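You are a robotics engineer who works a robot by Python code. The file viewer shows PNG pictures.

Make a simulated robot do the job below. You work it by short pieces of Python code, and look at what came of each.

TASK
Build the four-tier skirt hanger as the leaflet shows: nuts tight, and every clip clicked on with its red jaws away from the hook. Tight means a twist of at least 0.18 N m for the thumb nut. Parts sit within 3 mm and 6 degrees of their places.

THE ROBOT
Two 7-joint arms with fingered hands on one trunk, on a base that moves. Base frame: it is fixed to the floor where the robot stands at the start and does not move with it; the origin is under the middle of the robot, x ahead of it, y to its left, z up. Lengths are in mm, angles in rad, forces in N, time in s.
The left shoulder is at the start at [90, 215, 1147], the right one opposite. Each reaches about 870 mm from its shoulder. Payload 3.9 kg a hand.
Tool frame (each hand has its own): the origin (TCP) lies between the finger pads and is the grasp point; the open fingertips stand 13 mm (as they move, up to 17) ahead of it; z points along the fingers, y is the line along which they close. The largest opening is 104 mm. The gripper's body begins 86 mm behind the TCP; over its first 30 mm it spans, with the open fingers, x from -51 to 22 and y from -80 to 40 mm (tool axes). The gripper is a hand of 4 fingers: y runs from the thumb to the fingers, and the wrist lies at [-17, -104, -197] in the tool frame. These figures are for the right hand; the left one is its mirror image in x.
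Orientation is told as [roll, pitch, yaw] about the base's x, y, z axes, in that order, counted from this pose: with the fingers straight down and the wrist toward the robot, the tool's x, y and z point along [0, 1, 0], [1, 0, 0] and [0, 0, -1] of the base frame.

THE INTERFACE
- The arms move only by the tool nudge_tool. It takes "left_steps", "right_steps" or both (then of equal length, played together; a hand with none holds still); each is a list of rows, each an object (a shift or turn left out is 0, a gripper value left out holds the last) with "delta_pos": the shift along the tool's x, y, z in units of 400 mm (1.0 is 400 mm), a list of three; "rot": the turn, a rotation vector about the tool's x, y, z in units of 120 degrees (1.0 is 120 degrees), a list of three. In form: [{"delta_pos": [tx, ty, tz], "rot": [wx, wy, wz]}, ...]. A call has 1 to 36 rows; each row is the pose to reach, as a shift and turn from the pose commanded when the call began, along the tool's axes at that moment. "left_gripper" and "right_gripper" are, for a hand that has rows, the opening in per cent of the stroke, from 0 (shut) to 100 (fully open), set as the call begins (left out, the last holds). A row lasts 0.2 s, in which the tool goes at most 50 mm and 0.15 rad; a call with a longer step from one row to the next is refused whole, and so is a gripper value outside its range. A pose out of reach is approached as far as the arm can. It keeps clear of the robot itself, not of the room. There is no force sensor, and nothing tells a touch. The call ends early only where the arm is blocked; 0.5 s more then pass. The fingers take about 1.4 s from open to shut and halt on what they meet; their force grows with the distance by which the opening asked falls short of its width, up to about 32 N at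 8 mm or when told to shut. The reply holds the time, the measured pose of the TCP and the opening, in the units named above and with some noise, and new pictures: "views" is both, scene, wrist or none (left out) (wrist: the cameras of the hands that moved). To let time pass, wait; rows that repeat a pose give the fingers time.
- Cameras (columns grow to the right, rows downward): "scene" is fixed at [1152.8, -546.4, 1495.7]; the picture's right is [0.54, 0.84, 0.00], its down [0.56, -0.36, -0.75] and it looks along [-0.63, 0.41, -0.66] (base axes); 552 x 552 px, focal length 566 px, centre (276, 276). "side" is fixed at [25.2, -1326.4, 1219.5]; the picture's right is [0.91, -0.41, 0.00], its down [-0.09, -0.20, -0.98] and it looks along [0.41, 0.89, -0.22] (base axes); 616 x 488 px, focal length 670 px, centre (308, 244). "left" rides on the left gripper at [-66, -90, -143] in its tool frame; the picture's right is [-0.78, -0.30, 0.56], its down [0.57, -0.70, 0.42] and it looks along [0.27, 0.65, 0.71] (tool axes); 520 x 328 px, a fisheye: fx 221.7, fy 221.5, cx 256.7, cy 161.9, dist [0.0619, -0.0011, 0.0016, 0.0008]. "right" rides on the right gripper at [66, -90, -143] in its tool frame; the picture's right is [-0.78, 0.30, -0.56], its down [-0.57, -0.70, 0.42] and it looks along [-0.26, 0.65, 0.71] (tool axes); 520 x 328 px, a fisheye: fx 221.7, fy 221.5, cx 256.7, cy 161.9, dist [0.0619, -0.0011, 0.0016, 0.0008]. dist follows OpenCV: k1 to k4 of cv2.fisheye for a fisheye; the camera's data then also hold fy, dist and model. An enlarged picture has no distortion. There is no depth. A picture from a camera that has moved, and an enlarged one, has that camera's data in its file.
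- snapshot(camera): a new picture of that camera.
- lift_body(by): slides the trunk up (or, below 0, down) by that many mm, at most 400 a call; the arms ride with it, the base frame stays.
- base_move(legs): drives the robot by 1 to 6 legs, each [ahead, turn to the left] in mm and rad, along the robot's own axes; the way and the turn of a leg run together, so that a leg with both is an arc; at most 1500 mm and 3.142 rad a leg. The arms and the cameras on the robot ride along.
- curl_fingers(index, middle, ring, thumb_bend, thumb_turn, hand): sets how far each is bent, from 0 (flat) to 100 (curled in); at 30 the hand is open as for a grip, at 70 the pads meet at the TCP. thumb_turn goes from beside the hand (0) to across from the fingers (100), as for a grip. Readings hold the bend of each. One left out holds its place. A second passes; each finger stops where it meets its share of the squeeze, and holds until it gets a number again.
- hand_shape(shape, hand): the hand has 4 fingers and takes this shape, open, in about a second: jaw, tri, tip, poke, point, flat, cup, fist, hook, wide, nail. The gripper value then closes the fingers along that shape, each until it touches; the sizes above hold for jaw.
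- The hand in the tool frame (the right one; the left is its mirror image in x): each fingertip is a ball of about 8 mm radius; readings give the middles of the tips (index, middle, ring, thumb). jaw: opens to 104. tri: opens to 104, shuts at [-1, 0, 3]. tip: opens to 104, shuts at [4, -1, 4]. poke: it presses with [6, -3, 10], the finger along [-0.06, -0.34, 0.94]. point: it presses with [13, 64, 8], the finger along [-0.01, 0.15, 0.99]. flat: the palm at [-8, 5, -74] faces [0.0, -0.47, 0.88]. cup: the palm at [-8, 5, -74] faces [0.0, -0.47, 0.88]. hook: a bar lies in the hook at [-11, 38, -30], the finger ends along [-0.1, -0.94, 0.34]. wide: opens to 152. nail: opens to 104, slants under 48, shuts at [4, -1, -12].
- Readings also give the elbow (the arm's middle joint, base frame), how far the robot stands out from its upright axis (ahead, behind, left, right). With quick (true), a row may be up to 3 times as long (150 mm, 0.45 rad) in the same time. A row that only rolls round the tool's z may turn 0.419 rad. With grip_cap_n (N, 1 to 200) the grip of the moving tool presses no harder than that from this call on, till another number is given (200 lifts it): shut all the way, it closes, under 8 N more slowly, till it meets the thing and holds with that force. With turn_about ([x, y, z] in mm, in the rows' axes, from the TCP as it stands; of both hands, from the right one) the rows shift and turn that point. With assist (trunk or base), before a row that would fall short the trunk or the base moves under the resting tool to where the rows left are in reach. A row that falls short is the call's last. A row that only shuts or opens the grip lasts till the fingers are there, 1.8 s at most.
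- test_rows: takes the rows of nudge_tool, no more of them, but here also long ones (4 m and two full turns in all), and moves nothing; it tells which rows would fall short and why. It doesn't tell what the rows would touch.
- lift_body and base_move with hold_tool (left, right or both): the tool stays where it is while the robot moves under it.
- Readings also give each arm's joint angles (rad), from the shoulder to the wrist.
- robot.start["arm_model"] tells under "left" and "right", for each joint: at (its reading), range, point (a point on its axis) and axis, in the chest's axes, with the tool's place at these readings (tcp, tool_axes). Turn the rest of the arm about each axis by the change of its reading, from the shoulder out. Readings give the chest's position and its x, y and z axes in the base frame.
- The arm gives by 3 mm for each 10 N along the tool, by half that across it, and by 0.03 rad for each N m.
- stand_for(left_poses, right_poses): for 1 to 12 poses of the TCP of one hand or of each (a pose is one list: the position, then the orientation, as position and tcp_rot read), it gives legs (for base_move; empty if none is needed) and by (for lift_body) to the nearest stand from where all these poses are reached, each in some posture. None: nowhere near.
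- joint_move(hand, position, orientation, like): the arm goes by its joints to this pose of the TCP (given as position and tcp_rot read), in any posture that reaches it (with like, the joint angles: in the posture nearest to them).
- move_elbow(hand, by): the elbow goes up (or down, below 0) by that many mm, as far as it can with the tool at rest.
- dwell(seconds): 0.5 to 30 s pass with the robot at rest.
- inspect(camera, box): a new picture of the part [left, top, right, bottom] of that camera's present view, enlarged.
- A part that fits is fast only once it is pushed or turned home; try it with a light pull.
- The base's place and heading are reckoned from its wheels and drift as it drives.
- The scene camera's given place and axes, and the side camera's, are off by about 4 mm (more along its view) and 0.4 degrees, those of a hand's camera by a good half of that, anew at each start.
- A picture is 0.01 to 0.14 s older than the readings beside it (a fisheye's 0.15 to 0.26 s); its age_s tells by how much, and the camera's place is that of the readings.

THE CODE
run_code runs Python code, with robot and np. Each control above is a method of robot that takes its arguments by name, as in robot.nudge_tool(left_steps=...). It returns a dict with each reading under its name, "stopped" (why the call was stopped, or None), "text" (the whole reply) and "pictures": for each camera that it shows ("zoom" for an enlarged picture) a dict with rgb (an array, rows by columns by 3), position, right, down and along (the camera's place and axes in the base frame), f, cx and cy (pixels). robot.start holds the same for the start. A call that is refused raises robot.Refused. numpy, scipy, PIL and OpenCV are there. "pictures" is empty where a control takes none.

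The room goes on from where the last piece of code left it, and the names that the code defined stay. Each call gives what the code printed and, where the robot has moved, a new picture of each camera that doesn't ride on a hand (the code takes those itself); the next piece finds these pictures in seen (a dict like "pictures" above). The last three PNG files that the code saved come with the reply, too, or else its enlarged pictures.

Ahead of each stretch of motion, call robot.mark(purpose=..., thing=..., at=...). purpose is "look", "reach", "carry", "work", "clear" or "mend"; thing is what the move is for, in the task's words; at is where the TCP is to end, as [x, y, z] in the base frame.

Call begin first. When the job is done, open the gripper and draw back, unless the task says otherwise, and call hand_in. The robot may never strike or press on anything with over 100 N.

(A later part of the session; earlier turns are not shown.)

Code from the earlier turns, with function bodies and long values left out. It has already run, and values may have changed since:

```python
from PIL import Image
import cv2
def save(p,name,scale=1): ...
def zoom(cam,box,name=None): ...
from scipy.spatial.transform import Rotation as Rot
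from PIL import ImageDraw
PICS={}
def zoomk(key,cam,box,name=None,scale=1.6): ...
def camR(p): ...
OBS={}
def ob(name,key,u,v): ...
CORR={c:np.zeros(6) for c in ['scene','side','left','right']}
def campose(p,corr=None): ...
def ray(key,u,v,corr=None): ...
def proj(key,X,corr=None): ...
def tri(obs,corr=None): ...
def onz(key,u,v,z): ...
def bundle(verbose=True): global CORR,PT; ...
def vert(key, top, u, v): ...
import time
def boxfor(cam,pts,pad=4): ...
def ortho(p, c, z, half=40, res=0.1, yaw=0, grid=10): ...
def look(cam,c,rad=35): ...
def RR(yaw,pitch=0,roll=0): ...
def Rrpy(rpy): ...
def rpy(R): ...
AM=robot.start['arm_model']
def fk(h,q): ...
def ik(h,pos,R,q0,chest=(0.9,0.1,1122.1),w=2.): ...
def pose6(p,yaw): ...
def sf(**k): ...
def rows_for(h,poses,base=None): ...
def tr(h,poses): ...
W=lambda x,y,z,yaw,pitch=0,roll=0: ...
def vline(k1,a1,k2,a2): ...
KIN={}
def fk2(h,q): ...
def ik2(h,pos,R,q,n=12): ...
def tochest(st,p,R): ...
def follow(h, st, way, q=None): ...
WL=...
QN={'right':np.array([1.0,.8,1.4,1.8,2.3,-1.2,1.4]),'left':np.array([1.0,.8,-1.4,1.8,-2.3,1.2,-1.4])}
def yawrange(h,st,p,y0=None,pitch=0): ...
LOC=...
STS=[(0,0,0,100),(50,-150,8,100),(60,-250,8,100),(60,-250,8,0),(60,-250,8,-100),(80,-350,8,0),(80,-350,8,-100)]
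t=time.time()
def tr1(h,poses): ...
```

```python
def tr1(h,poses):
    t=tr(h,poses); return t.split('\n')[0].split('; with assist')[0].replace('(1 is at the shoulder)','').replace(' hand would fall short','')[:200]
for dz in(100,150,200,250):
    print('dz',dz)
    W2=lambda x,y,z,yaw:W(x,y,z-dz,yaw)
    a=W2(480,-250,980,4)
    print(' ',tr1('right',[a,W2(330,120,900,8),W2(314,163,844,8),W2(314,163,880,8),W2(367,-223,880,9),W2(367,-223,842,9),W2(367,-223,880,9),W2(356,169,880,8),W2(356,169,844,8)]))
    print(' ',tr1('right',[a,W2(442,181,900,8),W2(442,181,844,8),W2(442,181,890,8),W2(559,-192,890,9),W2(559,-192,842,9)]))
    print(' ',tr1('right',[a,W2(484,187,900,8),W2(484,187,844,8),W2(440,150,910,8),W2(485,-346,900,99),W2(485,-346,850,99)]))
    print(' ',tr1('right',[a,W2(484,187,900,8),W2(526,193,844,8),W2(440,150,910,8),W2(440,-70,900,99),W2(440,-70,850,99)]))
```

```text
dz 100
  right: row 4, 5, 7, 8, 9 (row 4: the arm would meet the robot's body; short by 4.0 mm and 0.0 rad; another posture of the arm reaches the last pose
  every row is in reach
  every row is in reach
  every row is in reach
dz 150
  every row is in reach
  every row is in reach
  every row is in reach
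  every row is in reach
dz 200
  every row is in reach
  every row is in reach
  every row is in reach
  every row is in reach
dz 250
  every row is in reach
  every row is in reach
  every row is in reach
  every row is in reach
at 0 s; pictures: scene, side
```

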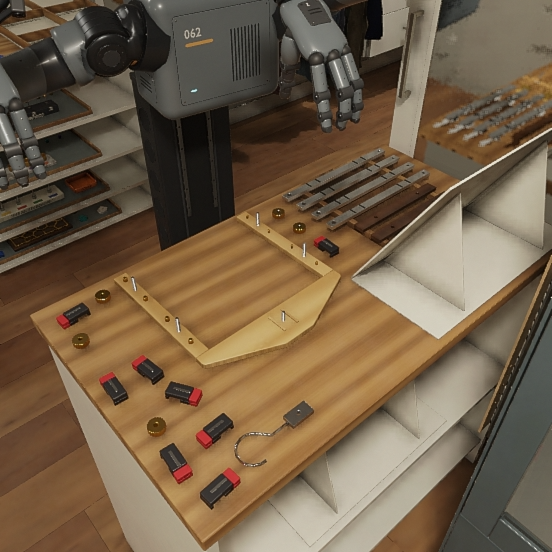

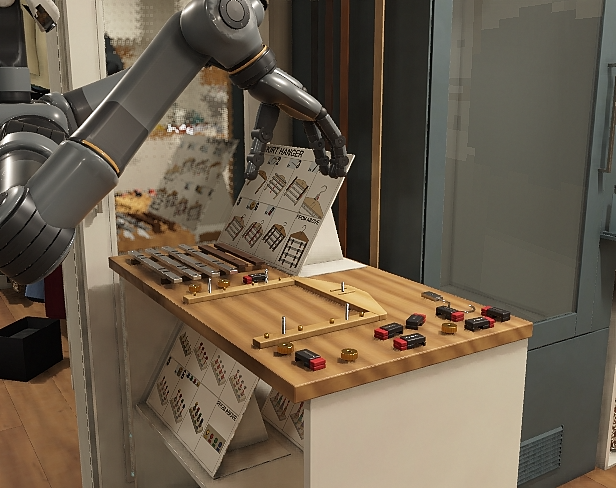

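```python
LAST=dict(robot.start); LOG=[]
CV={h:np.r_[robot.start[h+'_position'],0,0,0].astype(float) for h in('left','right')}  # commanded x,y,z,yaw,pitch,roll (deg)
def P6(v): return np.array(v[:3],float),RR(*v[3:6])
def meas(h,r=None):
    r=r or LAST; a=np.degrees(r[h+'_tcp_rot']); y=a[2]+360*round((CV[h][3]-a[2])/360)
    return np.r_[r[h+'_position'],y,a[1],a[0]]
def sync(h): CV[h]=meas(h)
def rep(h,r=None):
    r=r or LAST; m=meas(h,r)
    print(h,'t',r['time'],'meas',m,'err',m-CV[h],'open',r[h+'_opening'],'stopped',r['stopped'])
    print('   tips',r[h+'_fingertips'],'bend',r[h+'_bend'],'q',r[h+'_joint angles'],'elbow',r[h+'_elbow'],'chest',r['chest position'])
def keep(r):
    global LAST
    LAST=r; LOG.append({k:v for k,v in r.items() if k!='pictures'}); return r
def plan(start,way,v=44.,w=8.,acc=16.,rad=25.,vend=5.):
    # way: list of poses (4 or 6 values) or (pose,speed)
    pts=[np.array(start,float)];sp=[]
    for x in way:
        if isinstance(x,tuple) and len(x)==2: x,s=x
        else: s=v
        x=np.array(x,float); x=np.r_[x,np.zeros(6-len(x))]; pts.append(x);sp.append(s)
    dist=lambda a,b:max(np.linalg.norm((b-a)[:3]),np.linalg.norm((b-a)[3:])*v/w)
    D=[];V=[];cur=pts[0]
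    for i in range(1,len(pts)):
        a,b=pts[i-1],pts[i];L=max(dist(a,b),1e-6)
        if i<len(pts)-1:
            c=pts[i+1];L2=max(dist(b,c),1e-6);r1=min(rad,L/2,L2/2)
            e=b+(a-b)*r1/L;f=b+(c-b)*r1/L2
        else: e=b
        n=max(2,int(dist(cur,e)/.5))
        for s in np.linspace(0,1,n,endpoint=False): D.append(cur+(e-cur)*s);V.append(sp[i-1])
        cur=e
        if i<len(pts)-1:
            n=max(3,int(2*r1/.5))
            for s in np.linspace(0,1,n,endpoint=False): D.append((1-s)**2*e+2*s*(1-s)*b+s*s*f);V.append(min(max(sp[i-1],sp[i]),max(8,r1*1.2)))
            cur=f
    D.append(pts[-1]);V.append(sp[-1]);D=np.array(D);V=np.array(V,float)
    ds=np.array([dist(D[i],D[i+1]) for i in range(len(D)-1)])
    V[0]=min(V[0],vend);V[-1]=min(V[-1],vend)
    for i in range(1,len(V)):V[i]=min(V[i],np.sqrt(V[i-1]**2+2*acc*ds[i-1]))
    for i in range(len(V)-2,-1,-1):V[i]=min(V[i],np.sqrt(V[i+1]**2+2*acc*ds[i]))
    T=np.r_[0,np.cumsum(ds/((V[1:]+V[:-1])/2)+1e-9)];n=max(1,int(np.ceil(T[-1])))
    return np.array([[np.interp(t,T,D[:,k]) for k in range(6)] for t in np.linspace(0,T[-1],n+1)[1:]])
def play(seqs,grip=None,cap=None,views=None,quiet=False,test=True,**kw):
    # seqs: {hand: array of commanded poses}
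    n=max(len(s) for s in seqs.values())
    seqs={h:np.array(list(s)+[s[-1]]*(n-len(s))) for h,s in seqs.items()}
    for i in range(0,n,36):
        k={h+'_steps':rows_for(h,[P6(x) for x in s[i:i+36]],P6(CV[h])) for h,s in seqs.items()}
        if test:
            t=robot.test_rows(**k)['text']
            if 'fall short' in t: raise RuntimeError(t)
        if grip is not None and i==0:
            for h in seqs:
                g=grip.get(h) if isinstance(grip,dict) else grip
                if g is not None:k[h+'_gripper']=float(g)
        if cap is not None:k['grip_cap_n']=cap
        if views:k['views']=views
        r=keep(robot.nudge_tool(**k,**kw))
        for h,s in seqs.items(): CV[h]=s[i:i+36][-1].copy()
        if r['stopped']:
            for h in seqs: rep(h)
            raise RuntimeError('stopped: '+r['text'])
    if not quiet:
        for h in seqs: rep(h)
    return r
def go(h,way,grip=None,cap=None,quiet=False,**kw): return play({h:plan(CV[h],way,**kw)},grip,cap,quiet=quiet)
def grip(h,g,cap=None,n=1,quiet=False): return play({h:[CV[h]]*n},g,cap,quiet=quiet,test=False)
def mark(p,t,at): robot.mark(purpose=p,thing=t,at=[float(x) for x in at[:3]])
B1=(PT['B1b']+PT['B1s'])/2
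mark('reach','first bar',[B1[0],B1[1],844])
r=keep(robot.lift_body(by=170,hold_tool='right')); print(r['text'])
sync('left');sync('right')
go('right',[(450,-250,1000,4),(330,130,900,8),((B1[0],B1[1],864,8),20)],grip=30,rad=80)
```

```text
time: 3.0
left_position: [539.9, -89.9, 1314.2]
left_tcp_rot: [0.0, 0.001, 0.001]
left_opening: 103.6
left_shape: jaw
left_bend: [30.0, 30.0, 30.0, 30.0, 98.0]
left_fingertips: [[-11.5, 59.2, 2.7], [10.4, 60.0, 4.3], [35.5, 59.3, -0.1], [-0.5, -60.1, 0.7]]
left_joint angles: [1.852, 0.614, -1.061, 1.396, -1.874, 1.665, -2.009]
left_elbow: [358.2, 249.7, 1422.9]
right_position: [390.7, -464.1, 1111.9]
right_tcp_rot: [-0.002, 0.001, 0.0]
right_opening: 103.4
right_shape: jaw
right_bend: [30.0, 30.0, 30.0, 30.0, 98.0]
right_fingertips: [[11.8, 58.7, 2.8], [-11.0, 60.0, 4.3], [-35.5, 60.6, 0.3], [0.4, -60.3, 0.9]]
right_joint angles: [-0.518, 0.935, 0.731, 2.379, 1.159, -1.405, 0.204]
right_elbow: [-28.8, -460.4, 1153.1]
trunk travel left (down, up): [-745.0, 195.0]
robot x, y, heading: [0.4, 0.5, -0.001]
stands out: [617.0, 235.0, 320.0, 533.0]
chest position: [-0.2, -0.6, 1290.9]
chest axes: [[1.0, 0.0, 0.0], [0.0, 1.0, 0.0001], [0.0, -0.0001, 1.0]]
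right t 7.3 meas [317.6  164.5  865.4    7.91  -0.17   0.17] err [ 3.45  1.03  1.4  -0.09 -0.17  0.17] open 31.9 stopped None
   tips [[9.0, 22.5, 3.6], [-11.1, 23.6, 3.5], [-31.1, 23.4, 0.5], [-0.5, -25.1, 3.5]] bend [58.0, 58.0, 58.0, 57.0, 100.0] q [0.23, 0.035, -1.422, 1.717, -0.41, -1.56, 1.34] elbow [139.8, -203.5, 1011.0] chest [0.5, 0.4, 1292.0]
at 7 s; pictures: scene, side
```

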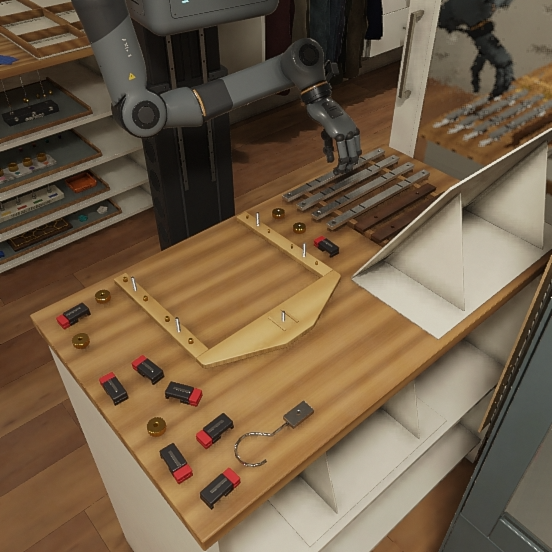

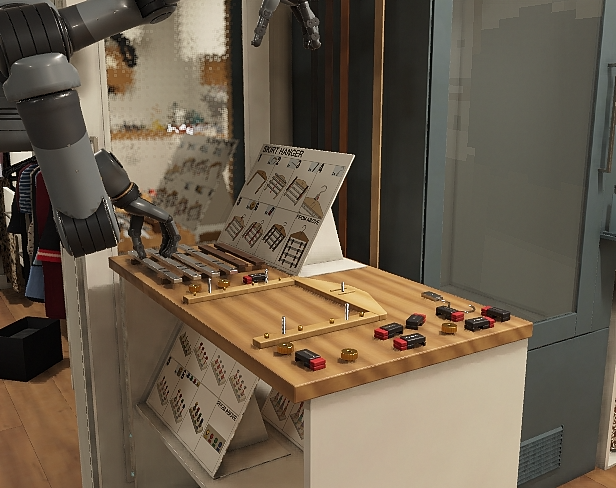

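```python
def tips(h,r=None):
    r=r or LAST; p,R=P6(meas(h,r)); return p+np.array(r[h+'_fingertips'])@R.T
def draw(p,pts=(),balls=(),lines=(),name=None,col=(0,255,0)):
    s=p['scale'];im=Image.fromarray(p['rgb'].astype(np.uint8)); im=im.resize((int(im.width*s),int(im.height*s)),Image.LANCZOS); d=ImageDraw.Draw(im)
    for X in pts:
        u,v=proj(p,X); d.line([u-5,v,u+5,v],fill=col); d.line([u,v-5,u,v+5],fill=col)
    for X in balls:
        o=campose(p)[0];a=(X-o)/np.linalg.norm(X-o);e1=np.cross(a,[0,0,1.]);e1/=np.linalg.norm(e1);e2=np.cross(a,e1)
        t=np.linspace(0,2*np.pi,40)[:,None]; d.line([tuple(x) for x in proj(p,X+8*(np.cos(t)*e1+np.sin(t)*e2))],fill=(0,255,255))
    for L in lines: d.line([tuple(x) for x in proj(p,np.array(L))],fill=(255,255,0))
    if name: im.save(name)
    return im
T=tips('right');print(T)
c=T.mean(0)
for cam,n in(('scene','a.png'),('side','b.png')):
    p=look(cam,c,55);PICS['h1'+cam]=p;draw(p,balls=T,name=n)
p=dict(robot.snapshot(camera='right')['pictures']['right']);p['cam']='right';p['scale']=2;PICS['h1r']=p
draw(p,pts=[PT[k] for k in PT],balls=T,name='c.png')
```

```text
[[338.66 176.52 861.89]
 [342.51 156.76 861.94]
 [345.06 136.92 864.88]
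 [292.82 160.56 861.82]]
at 7 s; pictures: a.png, b.png, c.png
```

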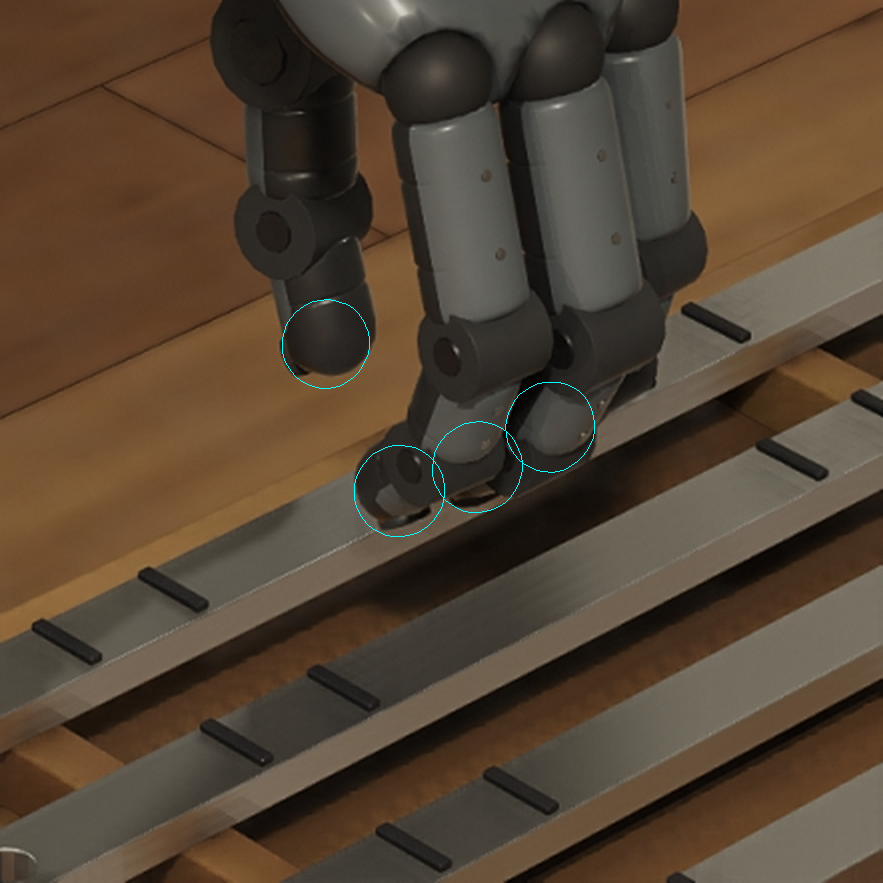

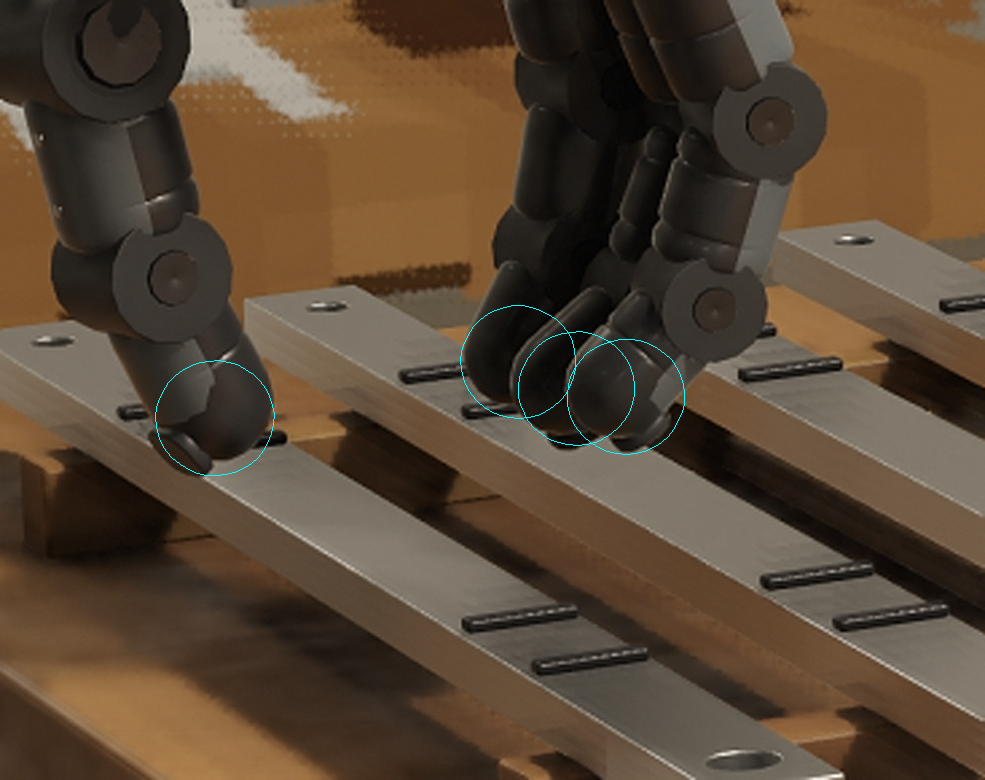

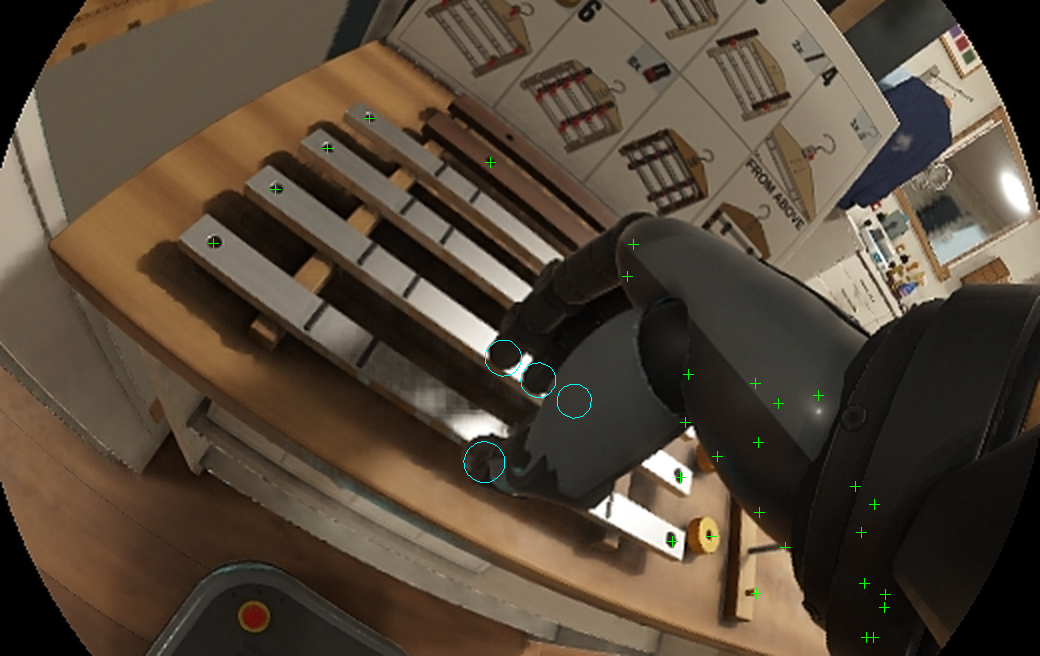

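```python
from scipy import ndimage as ndi
def snap(cam):
    p=dict(robot.snapshot(camera=cam)['pictures'][cam]);p['cam']=cam;p['scale']=1;return p
def lookp(cam,c,rad=14,full=None):
    c=np.array(c,float); full=full or snap(cam)
    pts=[c+rad*np.array([a,b,z]) for a in(-1,1) for b in(-1,1) for z in(-.4,.4)]
    uv=proj(full,np.array(pts));H,Wd=full['rgb'].shape[:2]
    lo=uv.min(0);hi=uv.max(0);m=(lo+hi)/2
    hs=np.maximum((hi-lo)/2,min(H,Wd)/12. if cam in('scene','side') else 20)
    lo=np.maximum(m-hs,0);hi=np.minimum(m+hs,[Wd,H])
    p=zoomk('_',cam,[lo[0],lo[1],hi[0],hi[1]],scale=1); return p
def findcircle(p,X,r,search=3.,res=.08,sig=.2,sign=0):
    half=r+search+2.5
    im=ortho(p,X,X[2],half=half,res=res,grid=0); g=np.log(im.astype(float)+25)
    gy=ndi.gaussian_filter(g,(sig/res,sig/res,0),order=(1,0,0));gx=ndi.gaussian_filter(g,(sig/res,sig/res,0),order=(0,1,0))
    n=im.shape[0];k=int(search/res);c0=n//2;S=np.zeros((2*k+1,2*k+1))
    for a in np.linspace(0,2*np.pi,72,endpoint=False):
        dx,dy=np.cos(a),np.sin(a);G=np.sqrt(((gx*dx+gy*dy)**2).sum(-1));Tn=np.sqrt(((-gx*dy+gy*dx)**2).sum(-1))
        G=np.sqrt(np.maximum(G-.7*Tn,0))
        i,j=int(round(c0+dy*r/res)),int(round(c0+dx*r/res)); S+=G[i-k:i+k+1,j-k:j+k+1]
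    S=ndi.gaussian_filter(S,1.5);i,j=np.unravel_index(S.argmax(),S.shape);i+=c0-k;j+=c0-k
    Y=np.array([X[0]+half-(i+.5)*res,X[1]+half-(j+.5)*res,X[2]])
    im=im.copy()
    for a in np.linspace(0,2*np.pi,24,endpoint=False): cv2.circle(im,(int(round(j+np.cos(a)*r/res)),int(round(i+np.sin(a)*r/res))),1,(0,255,0),-1)
    return Y,cv2.resize(im,(160,160),interpolation=cv2.INTER_AREA)
def montage(ims,name='a.png',w=6):
    ims=list(ims);ims+=[np.zeros_like(ims[0])]*((-len(ims))%w if len(ims)>w else 0)
    Image.fromarray(np.vstack([np.hstack(ims[i:i+w]) for i in range(0,len(ims),w)])).save(name)
ims=[];full=snap('right')
for n,rr in[('B1s',3.25),('B2s',3.25),('B3s',3.25),('B4s',3.25),('B1b',5.25),('NA',13)]:
    p=lookp('right',PT[n],rr+8,full);PICS['h1'+n]=p;p['sig']=.5
    Y,im=findcircle(p,PT[n],rr);ims.append(im);print(n,Y-PT[n],p['position'])
    ob(n,'h1'+n,*proj(p,Y))
montage(ims)
```

```text
B1s [0.71 0.31 0.  ] [ 216.8  217.4 1010.8]
B2s [0.71 0.23 0.  ] [ 216.8  217.4 1010.8]
B3s [0.71 0.15 0.  ] [ 216.8  217.4 1010.8]
B4s [0.71 0.31 0.  ] [ 216.8  217.4 1010.8]
B1b [0.71 1.75 0.  ] [ 216.8  217.4 1010.8]
NA [0.14 1.9  0.  ] [ 216.8  217.4 1010.8]
at 7 s; pictures: a.png
```

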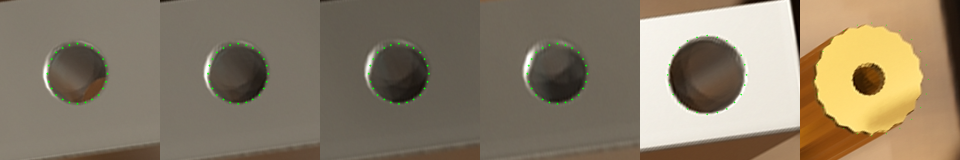

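```python
bundle(False)
for c in CORR: print(c,CORR[c][:3],np.degrees(CORR[c][3:]))
for n in ['PR1','PR4','PL1','PL4','SL1','SR2','SH','B1b','B1s','B4b','B4s']: print(n,PT[n],tri(OBS[n])[1])
for l in LOG: print(l['time'],l['right_position'],l['right_tcp_rot'],l['left_position'],l['left_tcp_rot'])
```

```text
sd first pt [1.37 1.23 1.37]
scene [ 0.21 -1.01 -1.58] [-0.05  0.36  0.28]
side [-0.71  1.39  0.6 ] [-0.06 -0.05  0.01]
left [-0.54 -0.54  1.66] [0.15 0.01 0.01]
right [-0.08  0.69 -0.99] [-0.07  0.1  -0.11]
PR1 [ 389.66 -361.63  839.35] [0.11 0.12 0.15 0.17]
PR4 [ 581.71 -330.68  839.39] [0.17 0.26 0.03 0.33]
PL1 [345.15 -85.03 839.31] [0.07 0.07]
PL4 [537.41 -54.16 839.32] [0.14 0.02 0.13]
SL1 [376.77 -79.69 861.83] [0.09 0.09]
SR2 [ 549.73 -336.11  861.77] [0.13 0.48 0.42 0.17]
SH [ 620.81 -182.71  851.73] [0. 0.]
B1b [334.36  25.06 841.87] [0.3  0.15 0.35 0.12]
B1s [295.89 303.22 841.87] [0.03 0.08 0.07]
B4b [462.08  42.76 841.85] [0.39 0.24 0.22 0.5 ]
B4s [423.72 320.98 841.87] [0.18 0.07 0.03 0.18]
3.0 [390.7, -464.1, 1111.9] [-0.002, 0.001, 0.0] [539.9, -89.9, 1314.2] [0.0, 0.001, 0.001]
7.3 [317.6, 164.5, 865.4] [0.003, -0.003, 0.138] [540.3, -89.7, 1314.6] [0.0, 0.001, 0.001]
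at 7 s; pictures: none, as the robot has not moved
```

```python
KP={h:np.diag([2.,2,2,.003,.003,.003])**2 for h in CV}; KLAST={'right':np.array([390.7,-464.1,1111.9]),'left':CV['left'][:3].copy()}
def setR(h,R):
    a=np.degrees(rpy(R)); CV[h][3]=a[2]+360*round((CV[h][3]-a[2])/360); CV[h][4]=a[1]; CV[h][5]=a[0]
def kf(h,sp=.8,sr=.004):
    # refine my estimate of the commanded pose from a free-air reading
    d=CV[h][:3]-KLAST[h]; F=np.eye(6); F[:3,3:]=-np.array([[0,-d[2],d[1]],[d[2],0,-d[0]],[-d[1],d[0],0]])
    Pm=F@KP[h]@F.T+np.diag([.05]*3+[1e-4]*3)**2
    m=meas(h); R=RR(*CV[h][3:]); e=np.r_[m[:3]-CV[h][:3],Rot.from_matrix(RR(*m[3:])@R.T).as_rotvec()]
    K=Pm@np.linalg.inv(Pm+np.diag([sp]*3+[sr]*3)**2); dx=K@e; KP[h]=(np.eye(6)-K)@Pm
    CV[h][:3]+=dx[:3]; setR(h,Rot.from_rotvec(dx[3:]).as_matrix()@R); KLAST[h]=CV[h][:3].copy()
kf('right'); print(CV['right'])
def barpose(b,s): 
    c=(b+s)/2; d=s-b; return c,np.degrees(np.arctan2(d[1],d[0]))-90
def off(c,yaw,x=0,y=0):  # shift along the tool's x,y
    return np.array(c[:2])+(RR(yaw)@[x,y,0])[:2]
c,yw=barpose(PT['B1b'],PT['B1s']); g=off(c,yw,2,.7); print(c,yw,g)
go('right',[((*g,852,yw),12),((*g,841.8,yw),8)],grip=24,rad=5)
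mark('reach','first bar',[*g,841.8])
p=look('side',[*g,845],55);draw(p,balls=tips('right'),name='a.png')
```

```text
[317.35 164.44 865.34   7.88  -0.1    0.09]
[315.13 164.14 841.87] 7.872330501339263 [315.54 166.21]
right t 8.4 meas [312.9  167.3  844.2    7.91  -0.23  -0.11] err [-2.64  1.09  2.4   0.03 -0.23 -0.11] open 23.7 stopped None
   tips [[9.1, 19.8, 4.0], [-11.3, 19.0, 2.8], [-30.4, 19.8, -0.2], [-0.3, -21.3, 3.2]] bend [61.0, 61.0, 60.0, 61.0, 100.0] q [0.22, 0.03, -1.438, 1.649, -0.422, -1.511, 1.374] elbow [136.3, -201.9, 1010.0] chest [-1.2, 0.3, 1291.9]
at 8 s; pictures: scene, side, a.png
```

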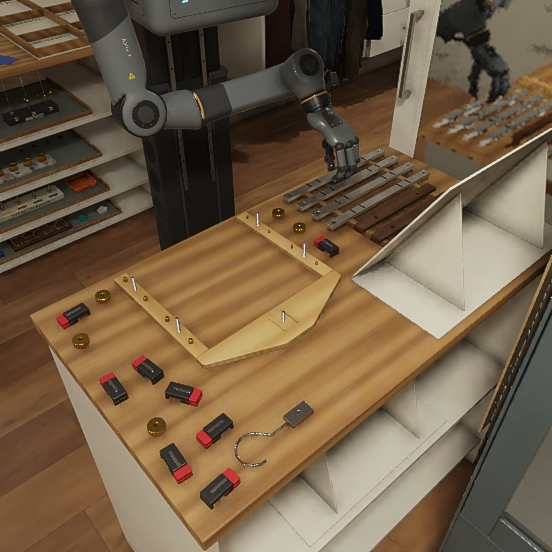

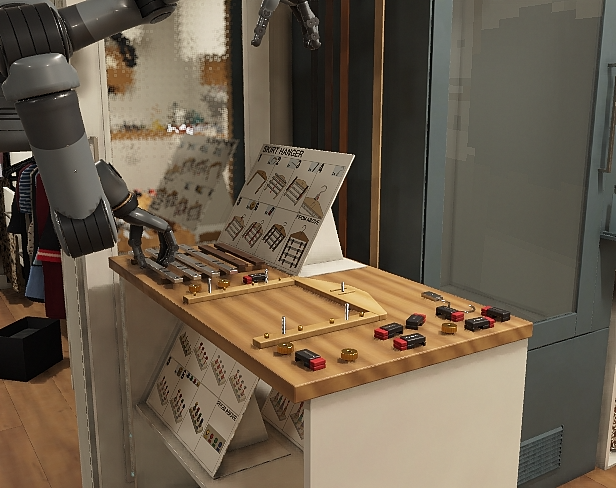

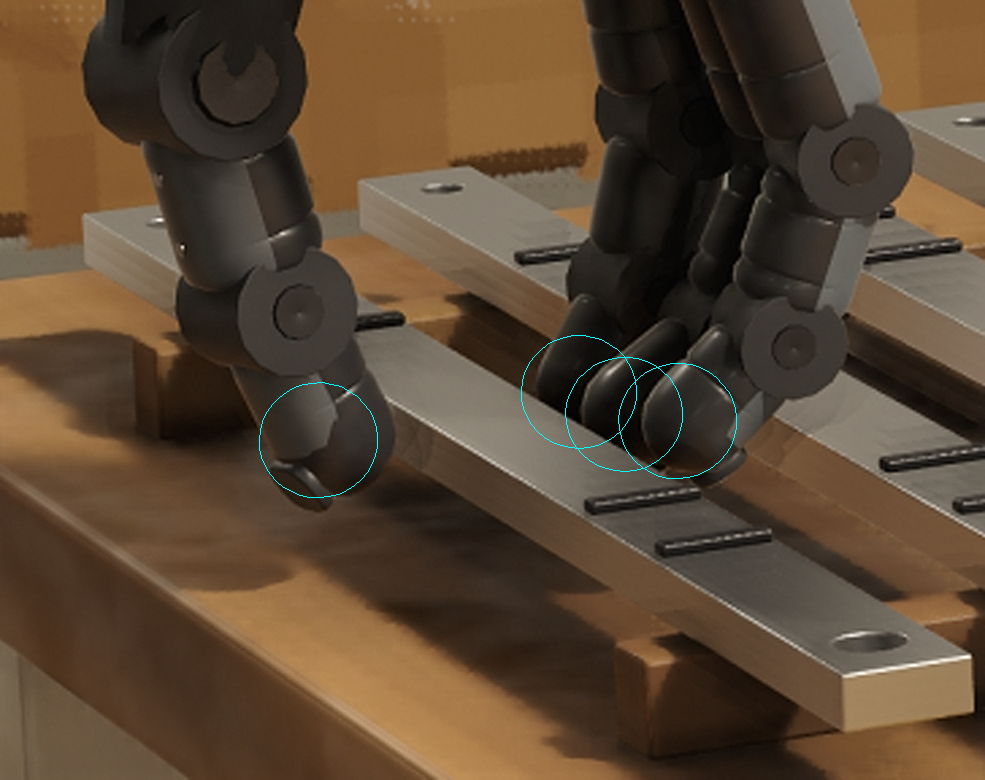

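```python
for i in range(3):
    p=snap('right'); print(p['position'],np.array(p['along']).tolist(),p['age_s'])
r=robot.snapshot(camera='right'); print(r['text'],r['taken'])
# camera mount from the start picture
def mount(h,p,r):
    P,R=np.array(r[h+'_position']),Rrpy(r[h+'_tcp_rot']); return R.T@(p['position']-P),camR(p)@R
print(mount('right',PICS['r1'],robot.start)[0],mount('right',PICS['h1r'],LOG[1])[0],mount('right',p,LAST)[0])
print(mount('left',PICS['l1'],robot.start)[0])
ims=[];full=snap('right')
for n,rr in[('B1s',3.4),('B2s',3.4),('B4s',3.4),('B1b',5.3),('NA',13)]:
    p=lookp('right',PT[n],rr+8,full)
    Y,im=findcircle(p,PT[n],rr,search=4);ims.append(im);print(n,Y-PT[n])
montage(ims)
```

```text
[213.9 220.4 987.2] [0.6814, -0.1731, -0.7112] 0.195
[213.9 220.4 987.2] [0.6814, -0.1731, -0.7112] 0.195
[213.9 220.4 987.2] [0.6814, -0.1731, -0.7112] 0.195
taken 
[  66.61  -91.44 -143.54] [  66.7   -92.13 -145.48] [  65.93  -90.18 -143.49]
[ -66.21  -90.31 -143.81]
B1s [-1.1 -1.9  0. ]
B2s [-1.66 -2.06  0.  ]
B4s [-2.38 -2.22  0.  ]
B1b [ 1.68 -2.16  0.  ]
NA [ 1.06 -2.94  0.  ]
at 8 s; pictures: a.png
```

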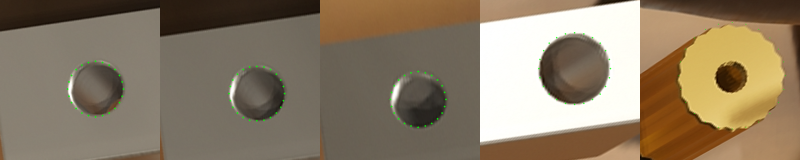

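```python
mark('reach','first bar',CV['right'])
grip('right',0,cap=20)
def tipsC(h):
    p,R=P6(CV[h]); return p+np.array(LAST[h+'_fingertips'])@R.T
p=look('side',[*g,845],55);draw(p,balls=tipsC('right'),name='a.png')
p=look('scene',[*g,845],55);draw(p,balls=tipsC('right'),name='b.png')
```

```text
right t 9.6 meas [313.9  167.5  844.     7.91  -0.23  -0.23] err [-1.64  1.29  2.2   0.03 -0.23 -0.23] open 14.0 stopped None
   tips [[7.2, 13.8, 3.6], [-12.0, 14.5, 2.9], [-30.4, 13.1, 1.1], [0.9, -14.3, 3.4]] bend [66.0, 66.0, 66.0, 65.0, 100.0] q [0.222, 0.03, -1.438, 1.648, -0.422, -1.511, 1.372] elbow [136.3, -201.9, 1010.0] chest [-1.0, 0.5, 1291.8]
at 10 s; pictures: scene, side, a.png, b.png
```

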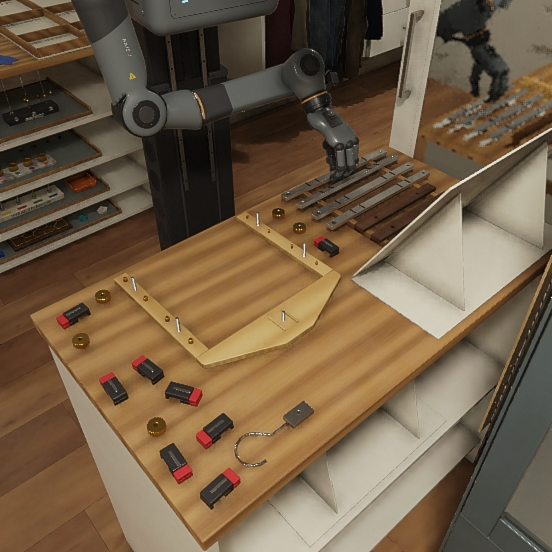

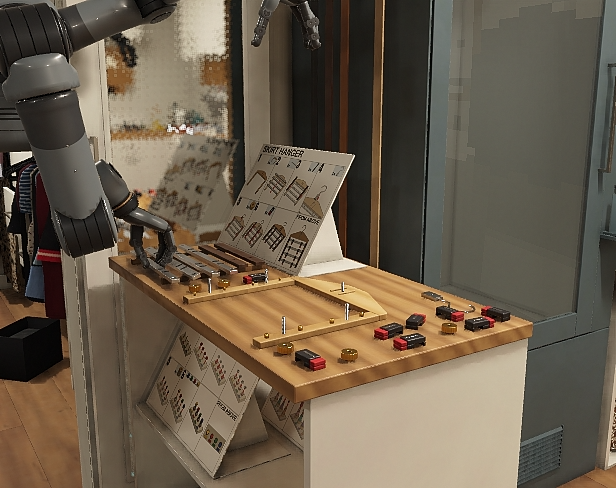

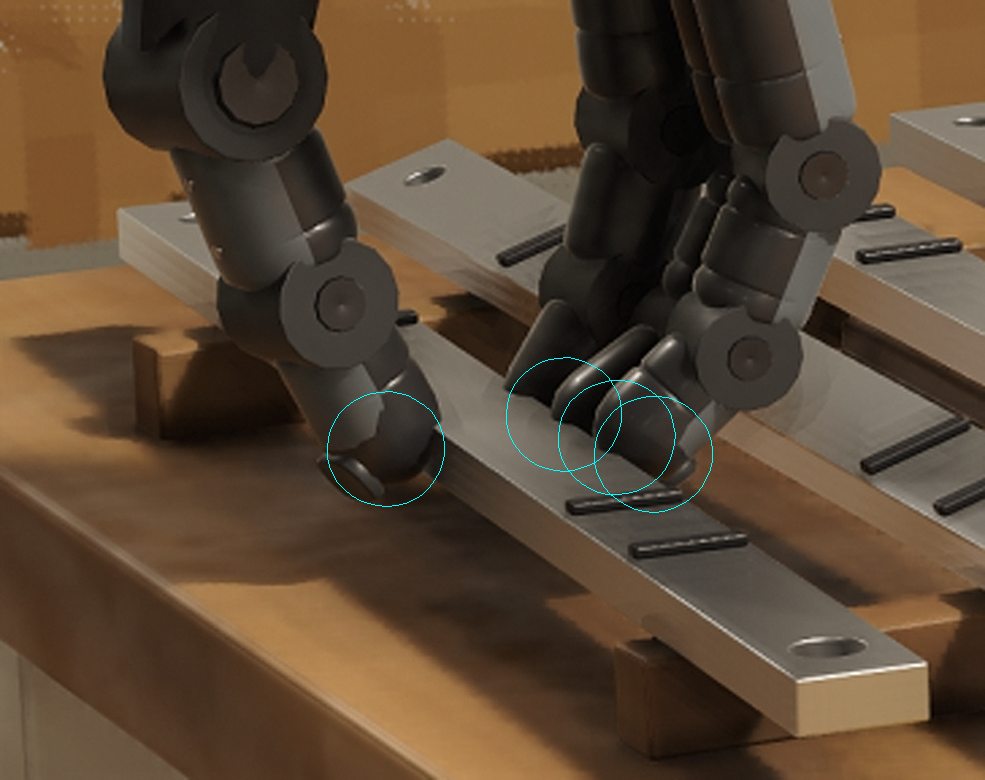

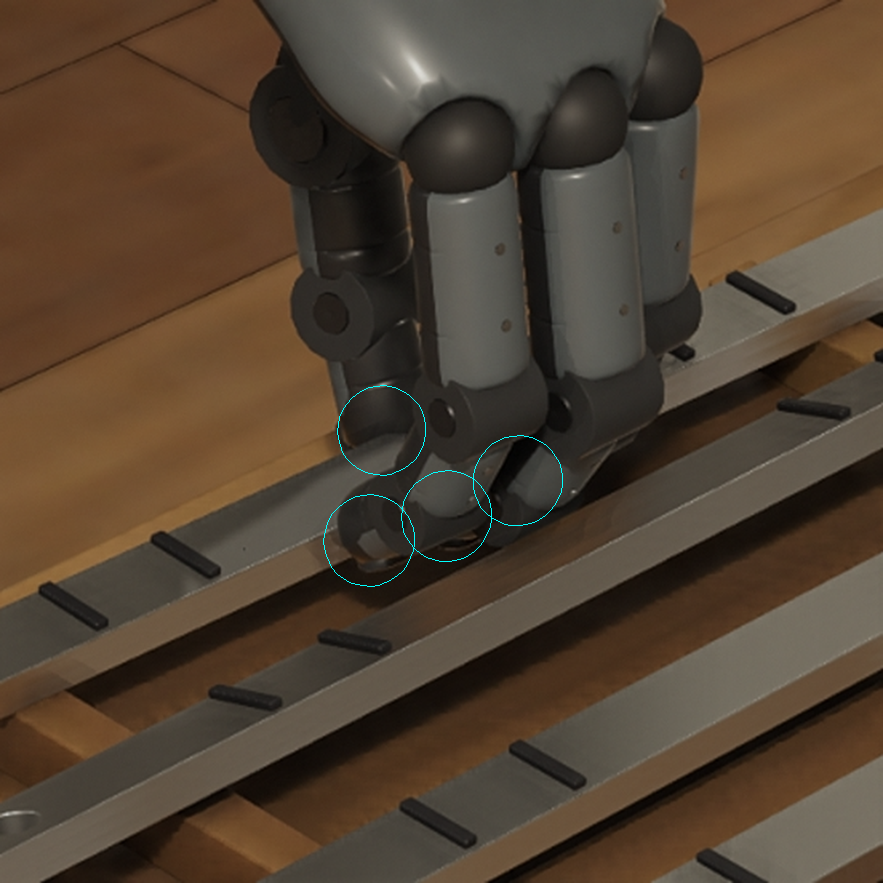

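```python
cP,ywP=barpose(PT['PR1'],PT['PL1']);gP=off(cP,ywP,2,.7);print(cP,ywP)
mark('carry','first bar',[*gP,840])
go('right',[((*g,856,yw),7),((*g,876,yw),20)],rad=5)
p=look('side',[*g,850],110);draw(p,balls=tipsC('right'),name='a.png')
p=look('scene',[*g,860],130);draw(p,balls=tipsC('right'),name='b.png')
```

```text
[ 367.41 -223.33  839.33] 9.139757146020372
right t 10.8 meas [311.6  166.4  877.7    8.02   0.11  -0.11] err [-3.94  0.19  1.7   0.15  0.11 -0.11] open 13.9 stopped None
   tips [[7.2, 13.8, 3.6], [-12.0, 14.5, 2.9], [-30.4, 13.1, 1.1], [0.2, -14.2, 2.8]] bend [65.0, 65.0, 66.0, 65.0, 100.0] q [0.232, 0.019, -1.424, 1.733, -0.407, -1.595, 1.326] elbow [143.7, -197.6, 1013.0] chest [-0.7, 0.7, 1291.9]
at 11 s; pictures: scene, side, a.png, b.png
```

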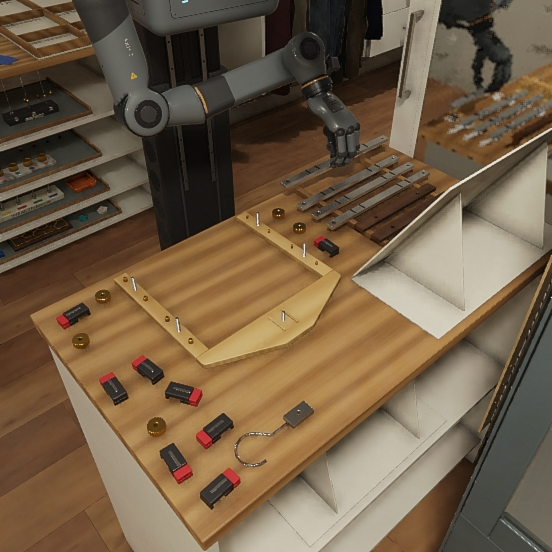

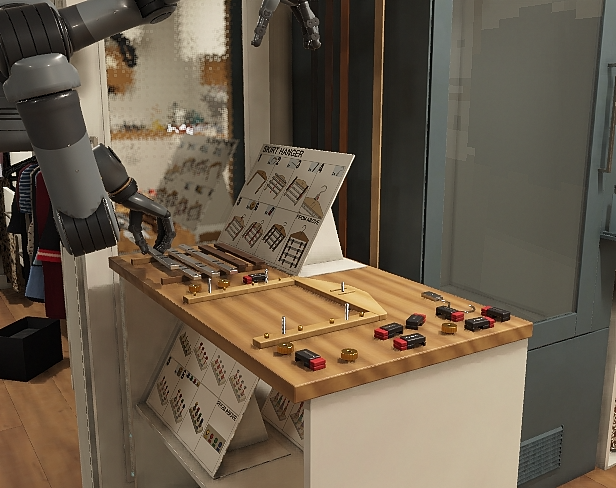

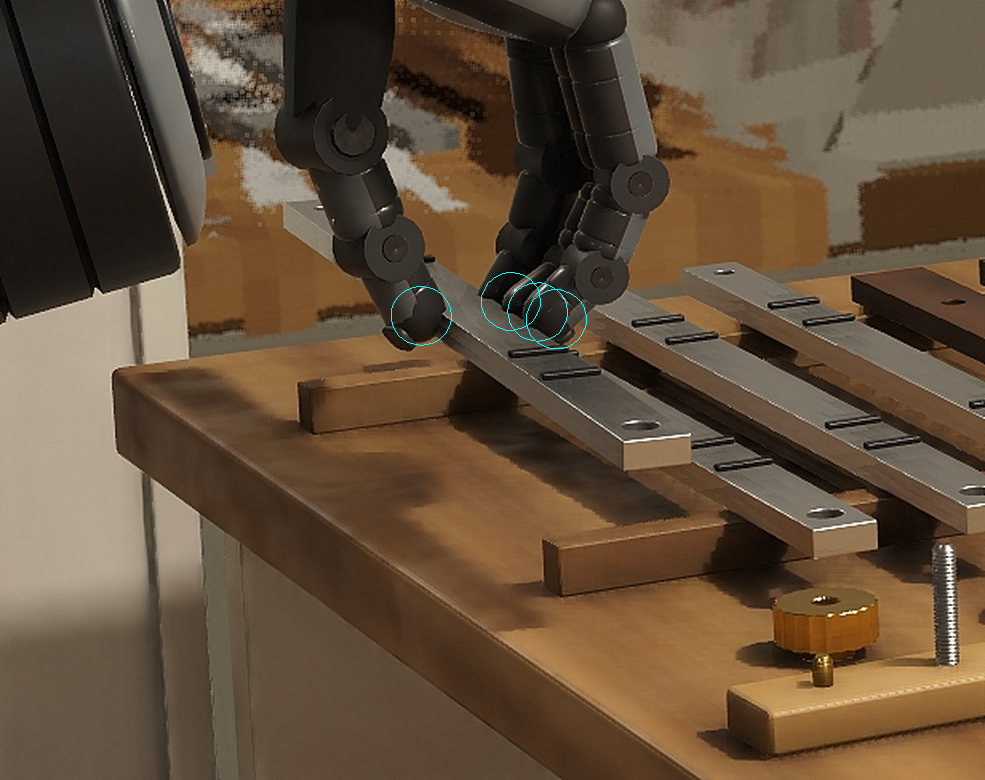

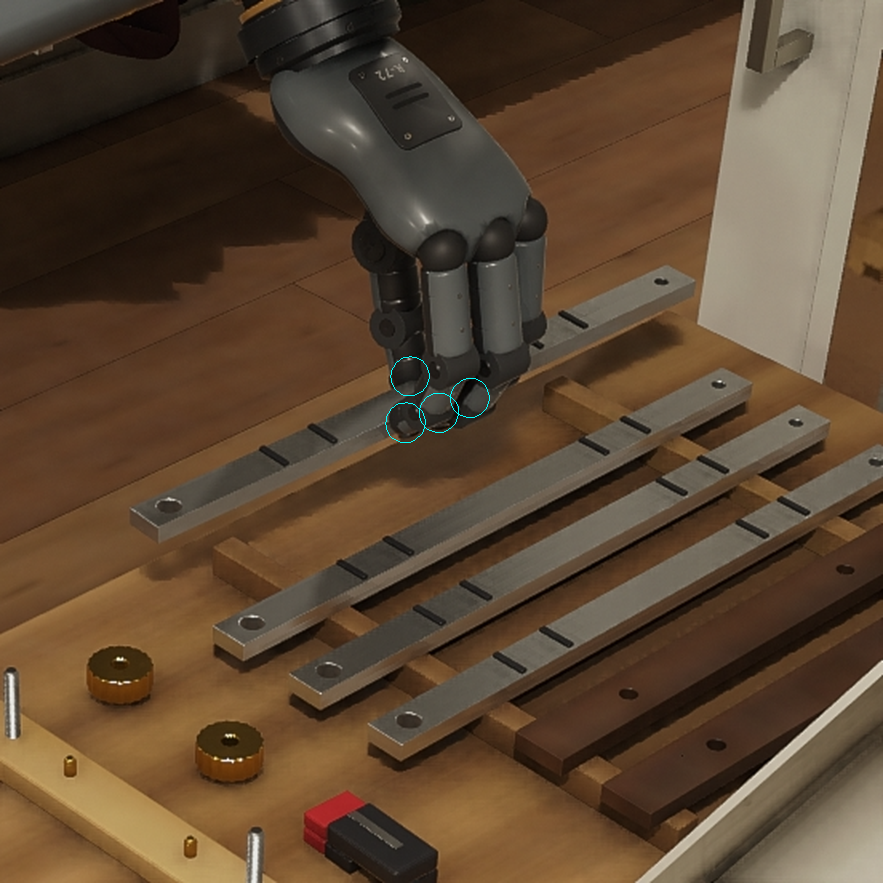

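```python
def trihole(X,r,cams=('scene','side'),search=4.,it=2,ims=None):
    X=np.array(X,float); ps={c:lookp(c,X,r+search+6) for c in cams}
    for k in range(it):
        obs=[];tmp=[]
        for c,p in ps.items():
            Y,im=findcircle(p,X,r,search=search if k==0 else 1.5,sig=.25 if c!='side' else .35); obs.append((p,*proj(p,Y)));tmp.append(im)
        X,res=tri(obs)
    if ims is not None: ims+=tmp
    return X,res
PICS['tmpa']=look('side',[*g,850],110);PICS['tmpb']=look('scene',[*g,860],130)
X0,_=tri([('tmpa',641,426),('tmpb',168,505)]);print(X0,_)
ims=[];Hb,res=trihole(X0,5.3,ims=ims);print(Hb,res)
def ray_at_dist(p,uv,A,L,near):
    o,d=ray(p,*uv);b=d@(o-A);c=(o-A)@(o-A)-L*L;s=np.sqrt(max(b*b-c,0));c_=[o+t*d for t in(-b-s,-b+s)]
    return min(c_,key=lambda X:np.linalg.norm(X-near))
Xs=onz('tmpb',661,282,Hb[2]);p=lookp('scene',Xs);Y,im=findcircle(p,Xs,3.4);ims.append(im)
Hs=ray_at_dist(p,proj(p,Y),Hb,280.7,Y);print(Y,Hs,barpose(Hb,Hs))
full=snap('right')
for X,rr in((Hb,5.3),(Hs,3.4)):
    p=lookp('right',X,rr+10,full);Y,im=findcircle(p,X,rr,search=6);ims.append(im);print(Y-X)
montage(ims)
```

```text
[328.48  23.47 872.33] [0.32 0.32]
[328.61  23.87 872.19] [0.16 0.16]
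[294.98 309.58 872.19] [301.37 303.21 876.84] (array([314.99, 163.54, 874.52]), np.float64(5.568269124679574))
[ 0.56 -1.28  0.  ]
[-0.86 -1.34  0.  ]
at 11 s; pictures: a.png
```

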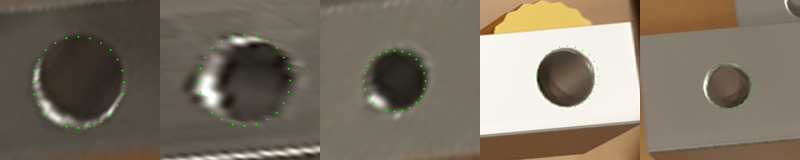

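```python
def vec(p,R,ref):
    a=np.degrees(rpy(R)); return np.r_[p,a[2]+360*round((ref[3]-a[2])/360),a[1],a[0]]
def alignpose(cv,A,B,TA,TB):
    p,R=P6(cv);d0=B-A;d1=np.array(TB)-TA
    az=lambda d:np.arctan2(d[1],d[0]);el=lambda d:np.arctan2(d[2],np.hypot(d[0],d[1]))
    F=lambda d:Rot.from_euler('ZY',[az(d),-el(d)]).as_matrix()
    dR=F(d1)@F(d0).T
    return vec((np.array(TA)+TB)/2+dR@(p-(A+B)/2),dR@R,cv)
def moved(X,cv0,cv1):
    p0,R0_=P6(cv0);p1,R1=P6(cv1);return p1+(np.array(X)-p0)@R0_@R1.T
up=lambda X,z:np.array([X[0],X[1],z],float)
def dz(v,d): v=np.array(v,float).copy(); v[2]+=d; return v
tgt=alignpose(CV['right'],Hb,Hs,up(PT['PR1'],851.5),up(PT['PL1'],851.5));print(tgt)
cv0=CV['right'].copy()
mark('carry','first bar',dz(tgt,-12))
a=cv0+(tgt-cv0)*.15;a[2]=892
go('right',[a,dz(tgt,36),(tgt,12)],rad=22)
Hb,Hs=moved(Hb,cv0,tgt),moved(Hs,cv0,tgt)
def measbar(Hb,Hs,L=280.7,rb=5.3,rs=3.4,sideboth=True):
    ims=[];A,res=trihole(Hb,rb,ims=ims);print('big',A,res)
    p=lookp('scene',Hs);Y,im=findcircle(p,Hs,rs,search=5);ims.append(im)
    B=ray_at_dist(p,proj(p,Y),A,L,Y);print('small by length',B)
    B2,res=trihole(B,rs,search=2,ims=ims);print('small by two cameras',B2,res)
    montage(ims);return A,B,B2
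A,B,B2=measbar(Hb,Hs)
print('off',A-PT['PR1'],B-PT['PL1'],B2-PT['PL1'])
p=snap('right');p['scale']=2;draw(p,pts=[A,B,PT['PL1'],PT['PR1']],name='b.png')
```

```text
[ 367.79 -220.6   852.94   11.44    0.04   -0.95]
right t 14.1 meas [ 365.6  -220.8   853.6    11.75    0.06   -1.49] err [-2.19 -0.2   0.66  0.3   0.02 -0.54] open 12.7 stopped None
   tips [[7.8, 14.9, 4.1], [-11.8, 15.9, 3.8], [-31.0, 11.0, -0.2], [0.1, -14.1, 1.5]] bend [65.0, 65.0, 68.0, 65.0, 100.0] q [-0.182, 1.267, -0.867, 2.299, -0.131, -0.806, 1.229] elbow [53.3, -491.2, 1181.7] chest [0.6, -0.4, 1290.4]
big [ 387.54 -366.38  851.11] [0.39 0.39]
small by length [343.88 -89.1  853.53]
small by two cameras [343.27 -88.76 852.93] [0.11 0.11]
off [-2.12 -4.74 11.76] [-1.28 -4.07 14.22] [-1.88 -3.73 13.62]
at 14 s; pictures: scene, side, a.png, b.png
```

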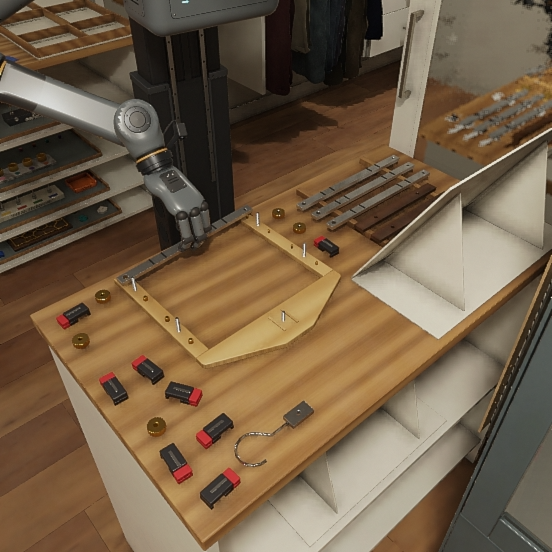

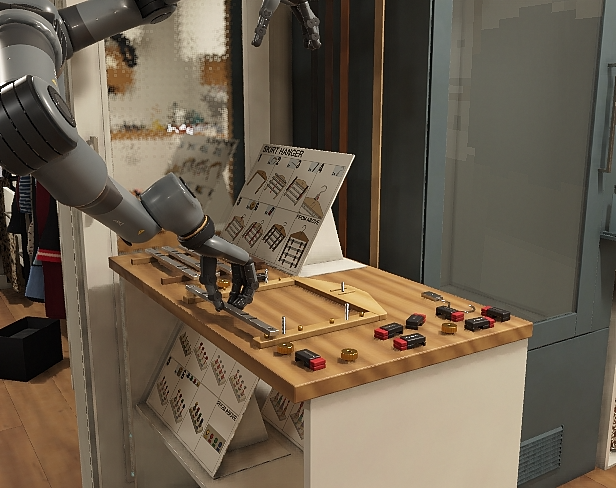

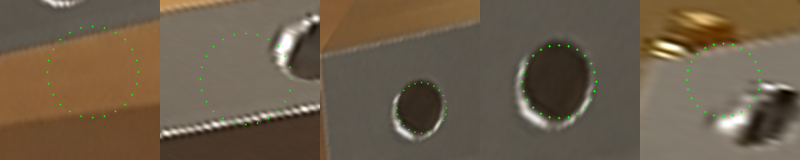

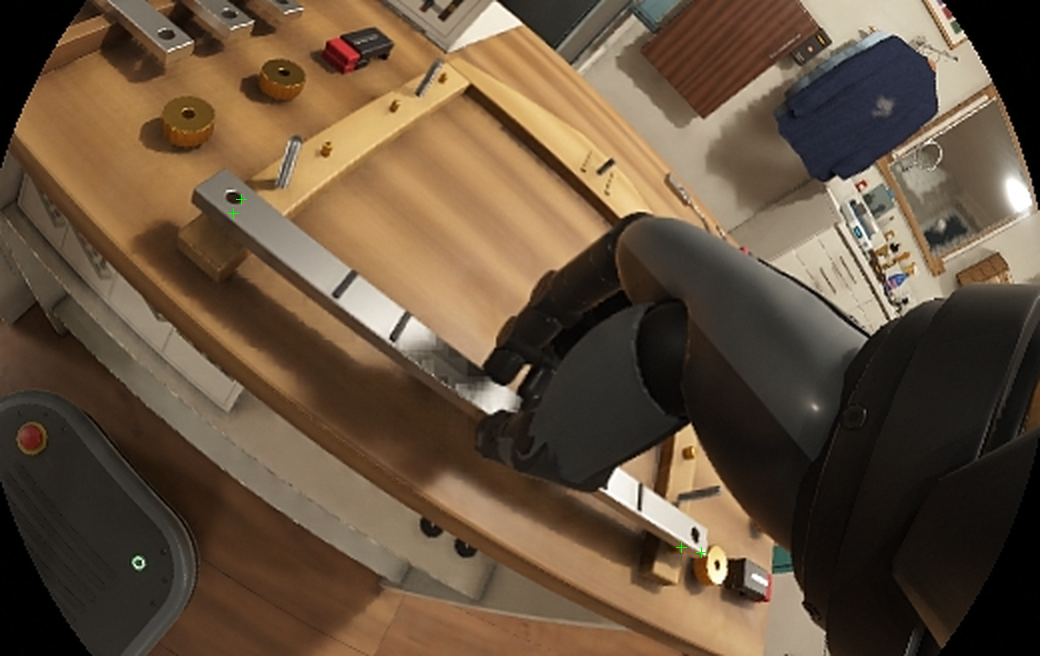

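```python
PICS['ta']=look('side',[*gP,850],110);save(PICS['ta'],'a.png',1.6)
PICS['tb']=look('scene',[*gP,850],130);save(PICS['tb'],'b.png',1.6)
PICS['tc']=look('side',[*gP,850],45);save(PICS['tc'],'c.png',1.6)
```

```text
at 14 s; pictures: a.png, b.png, c.png
```

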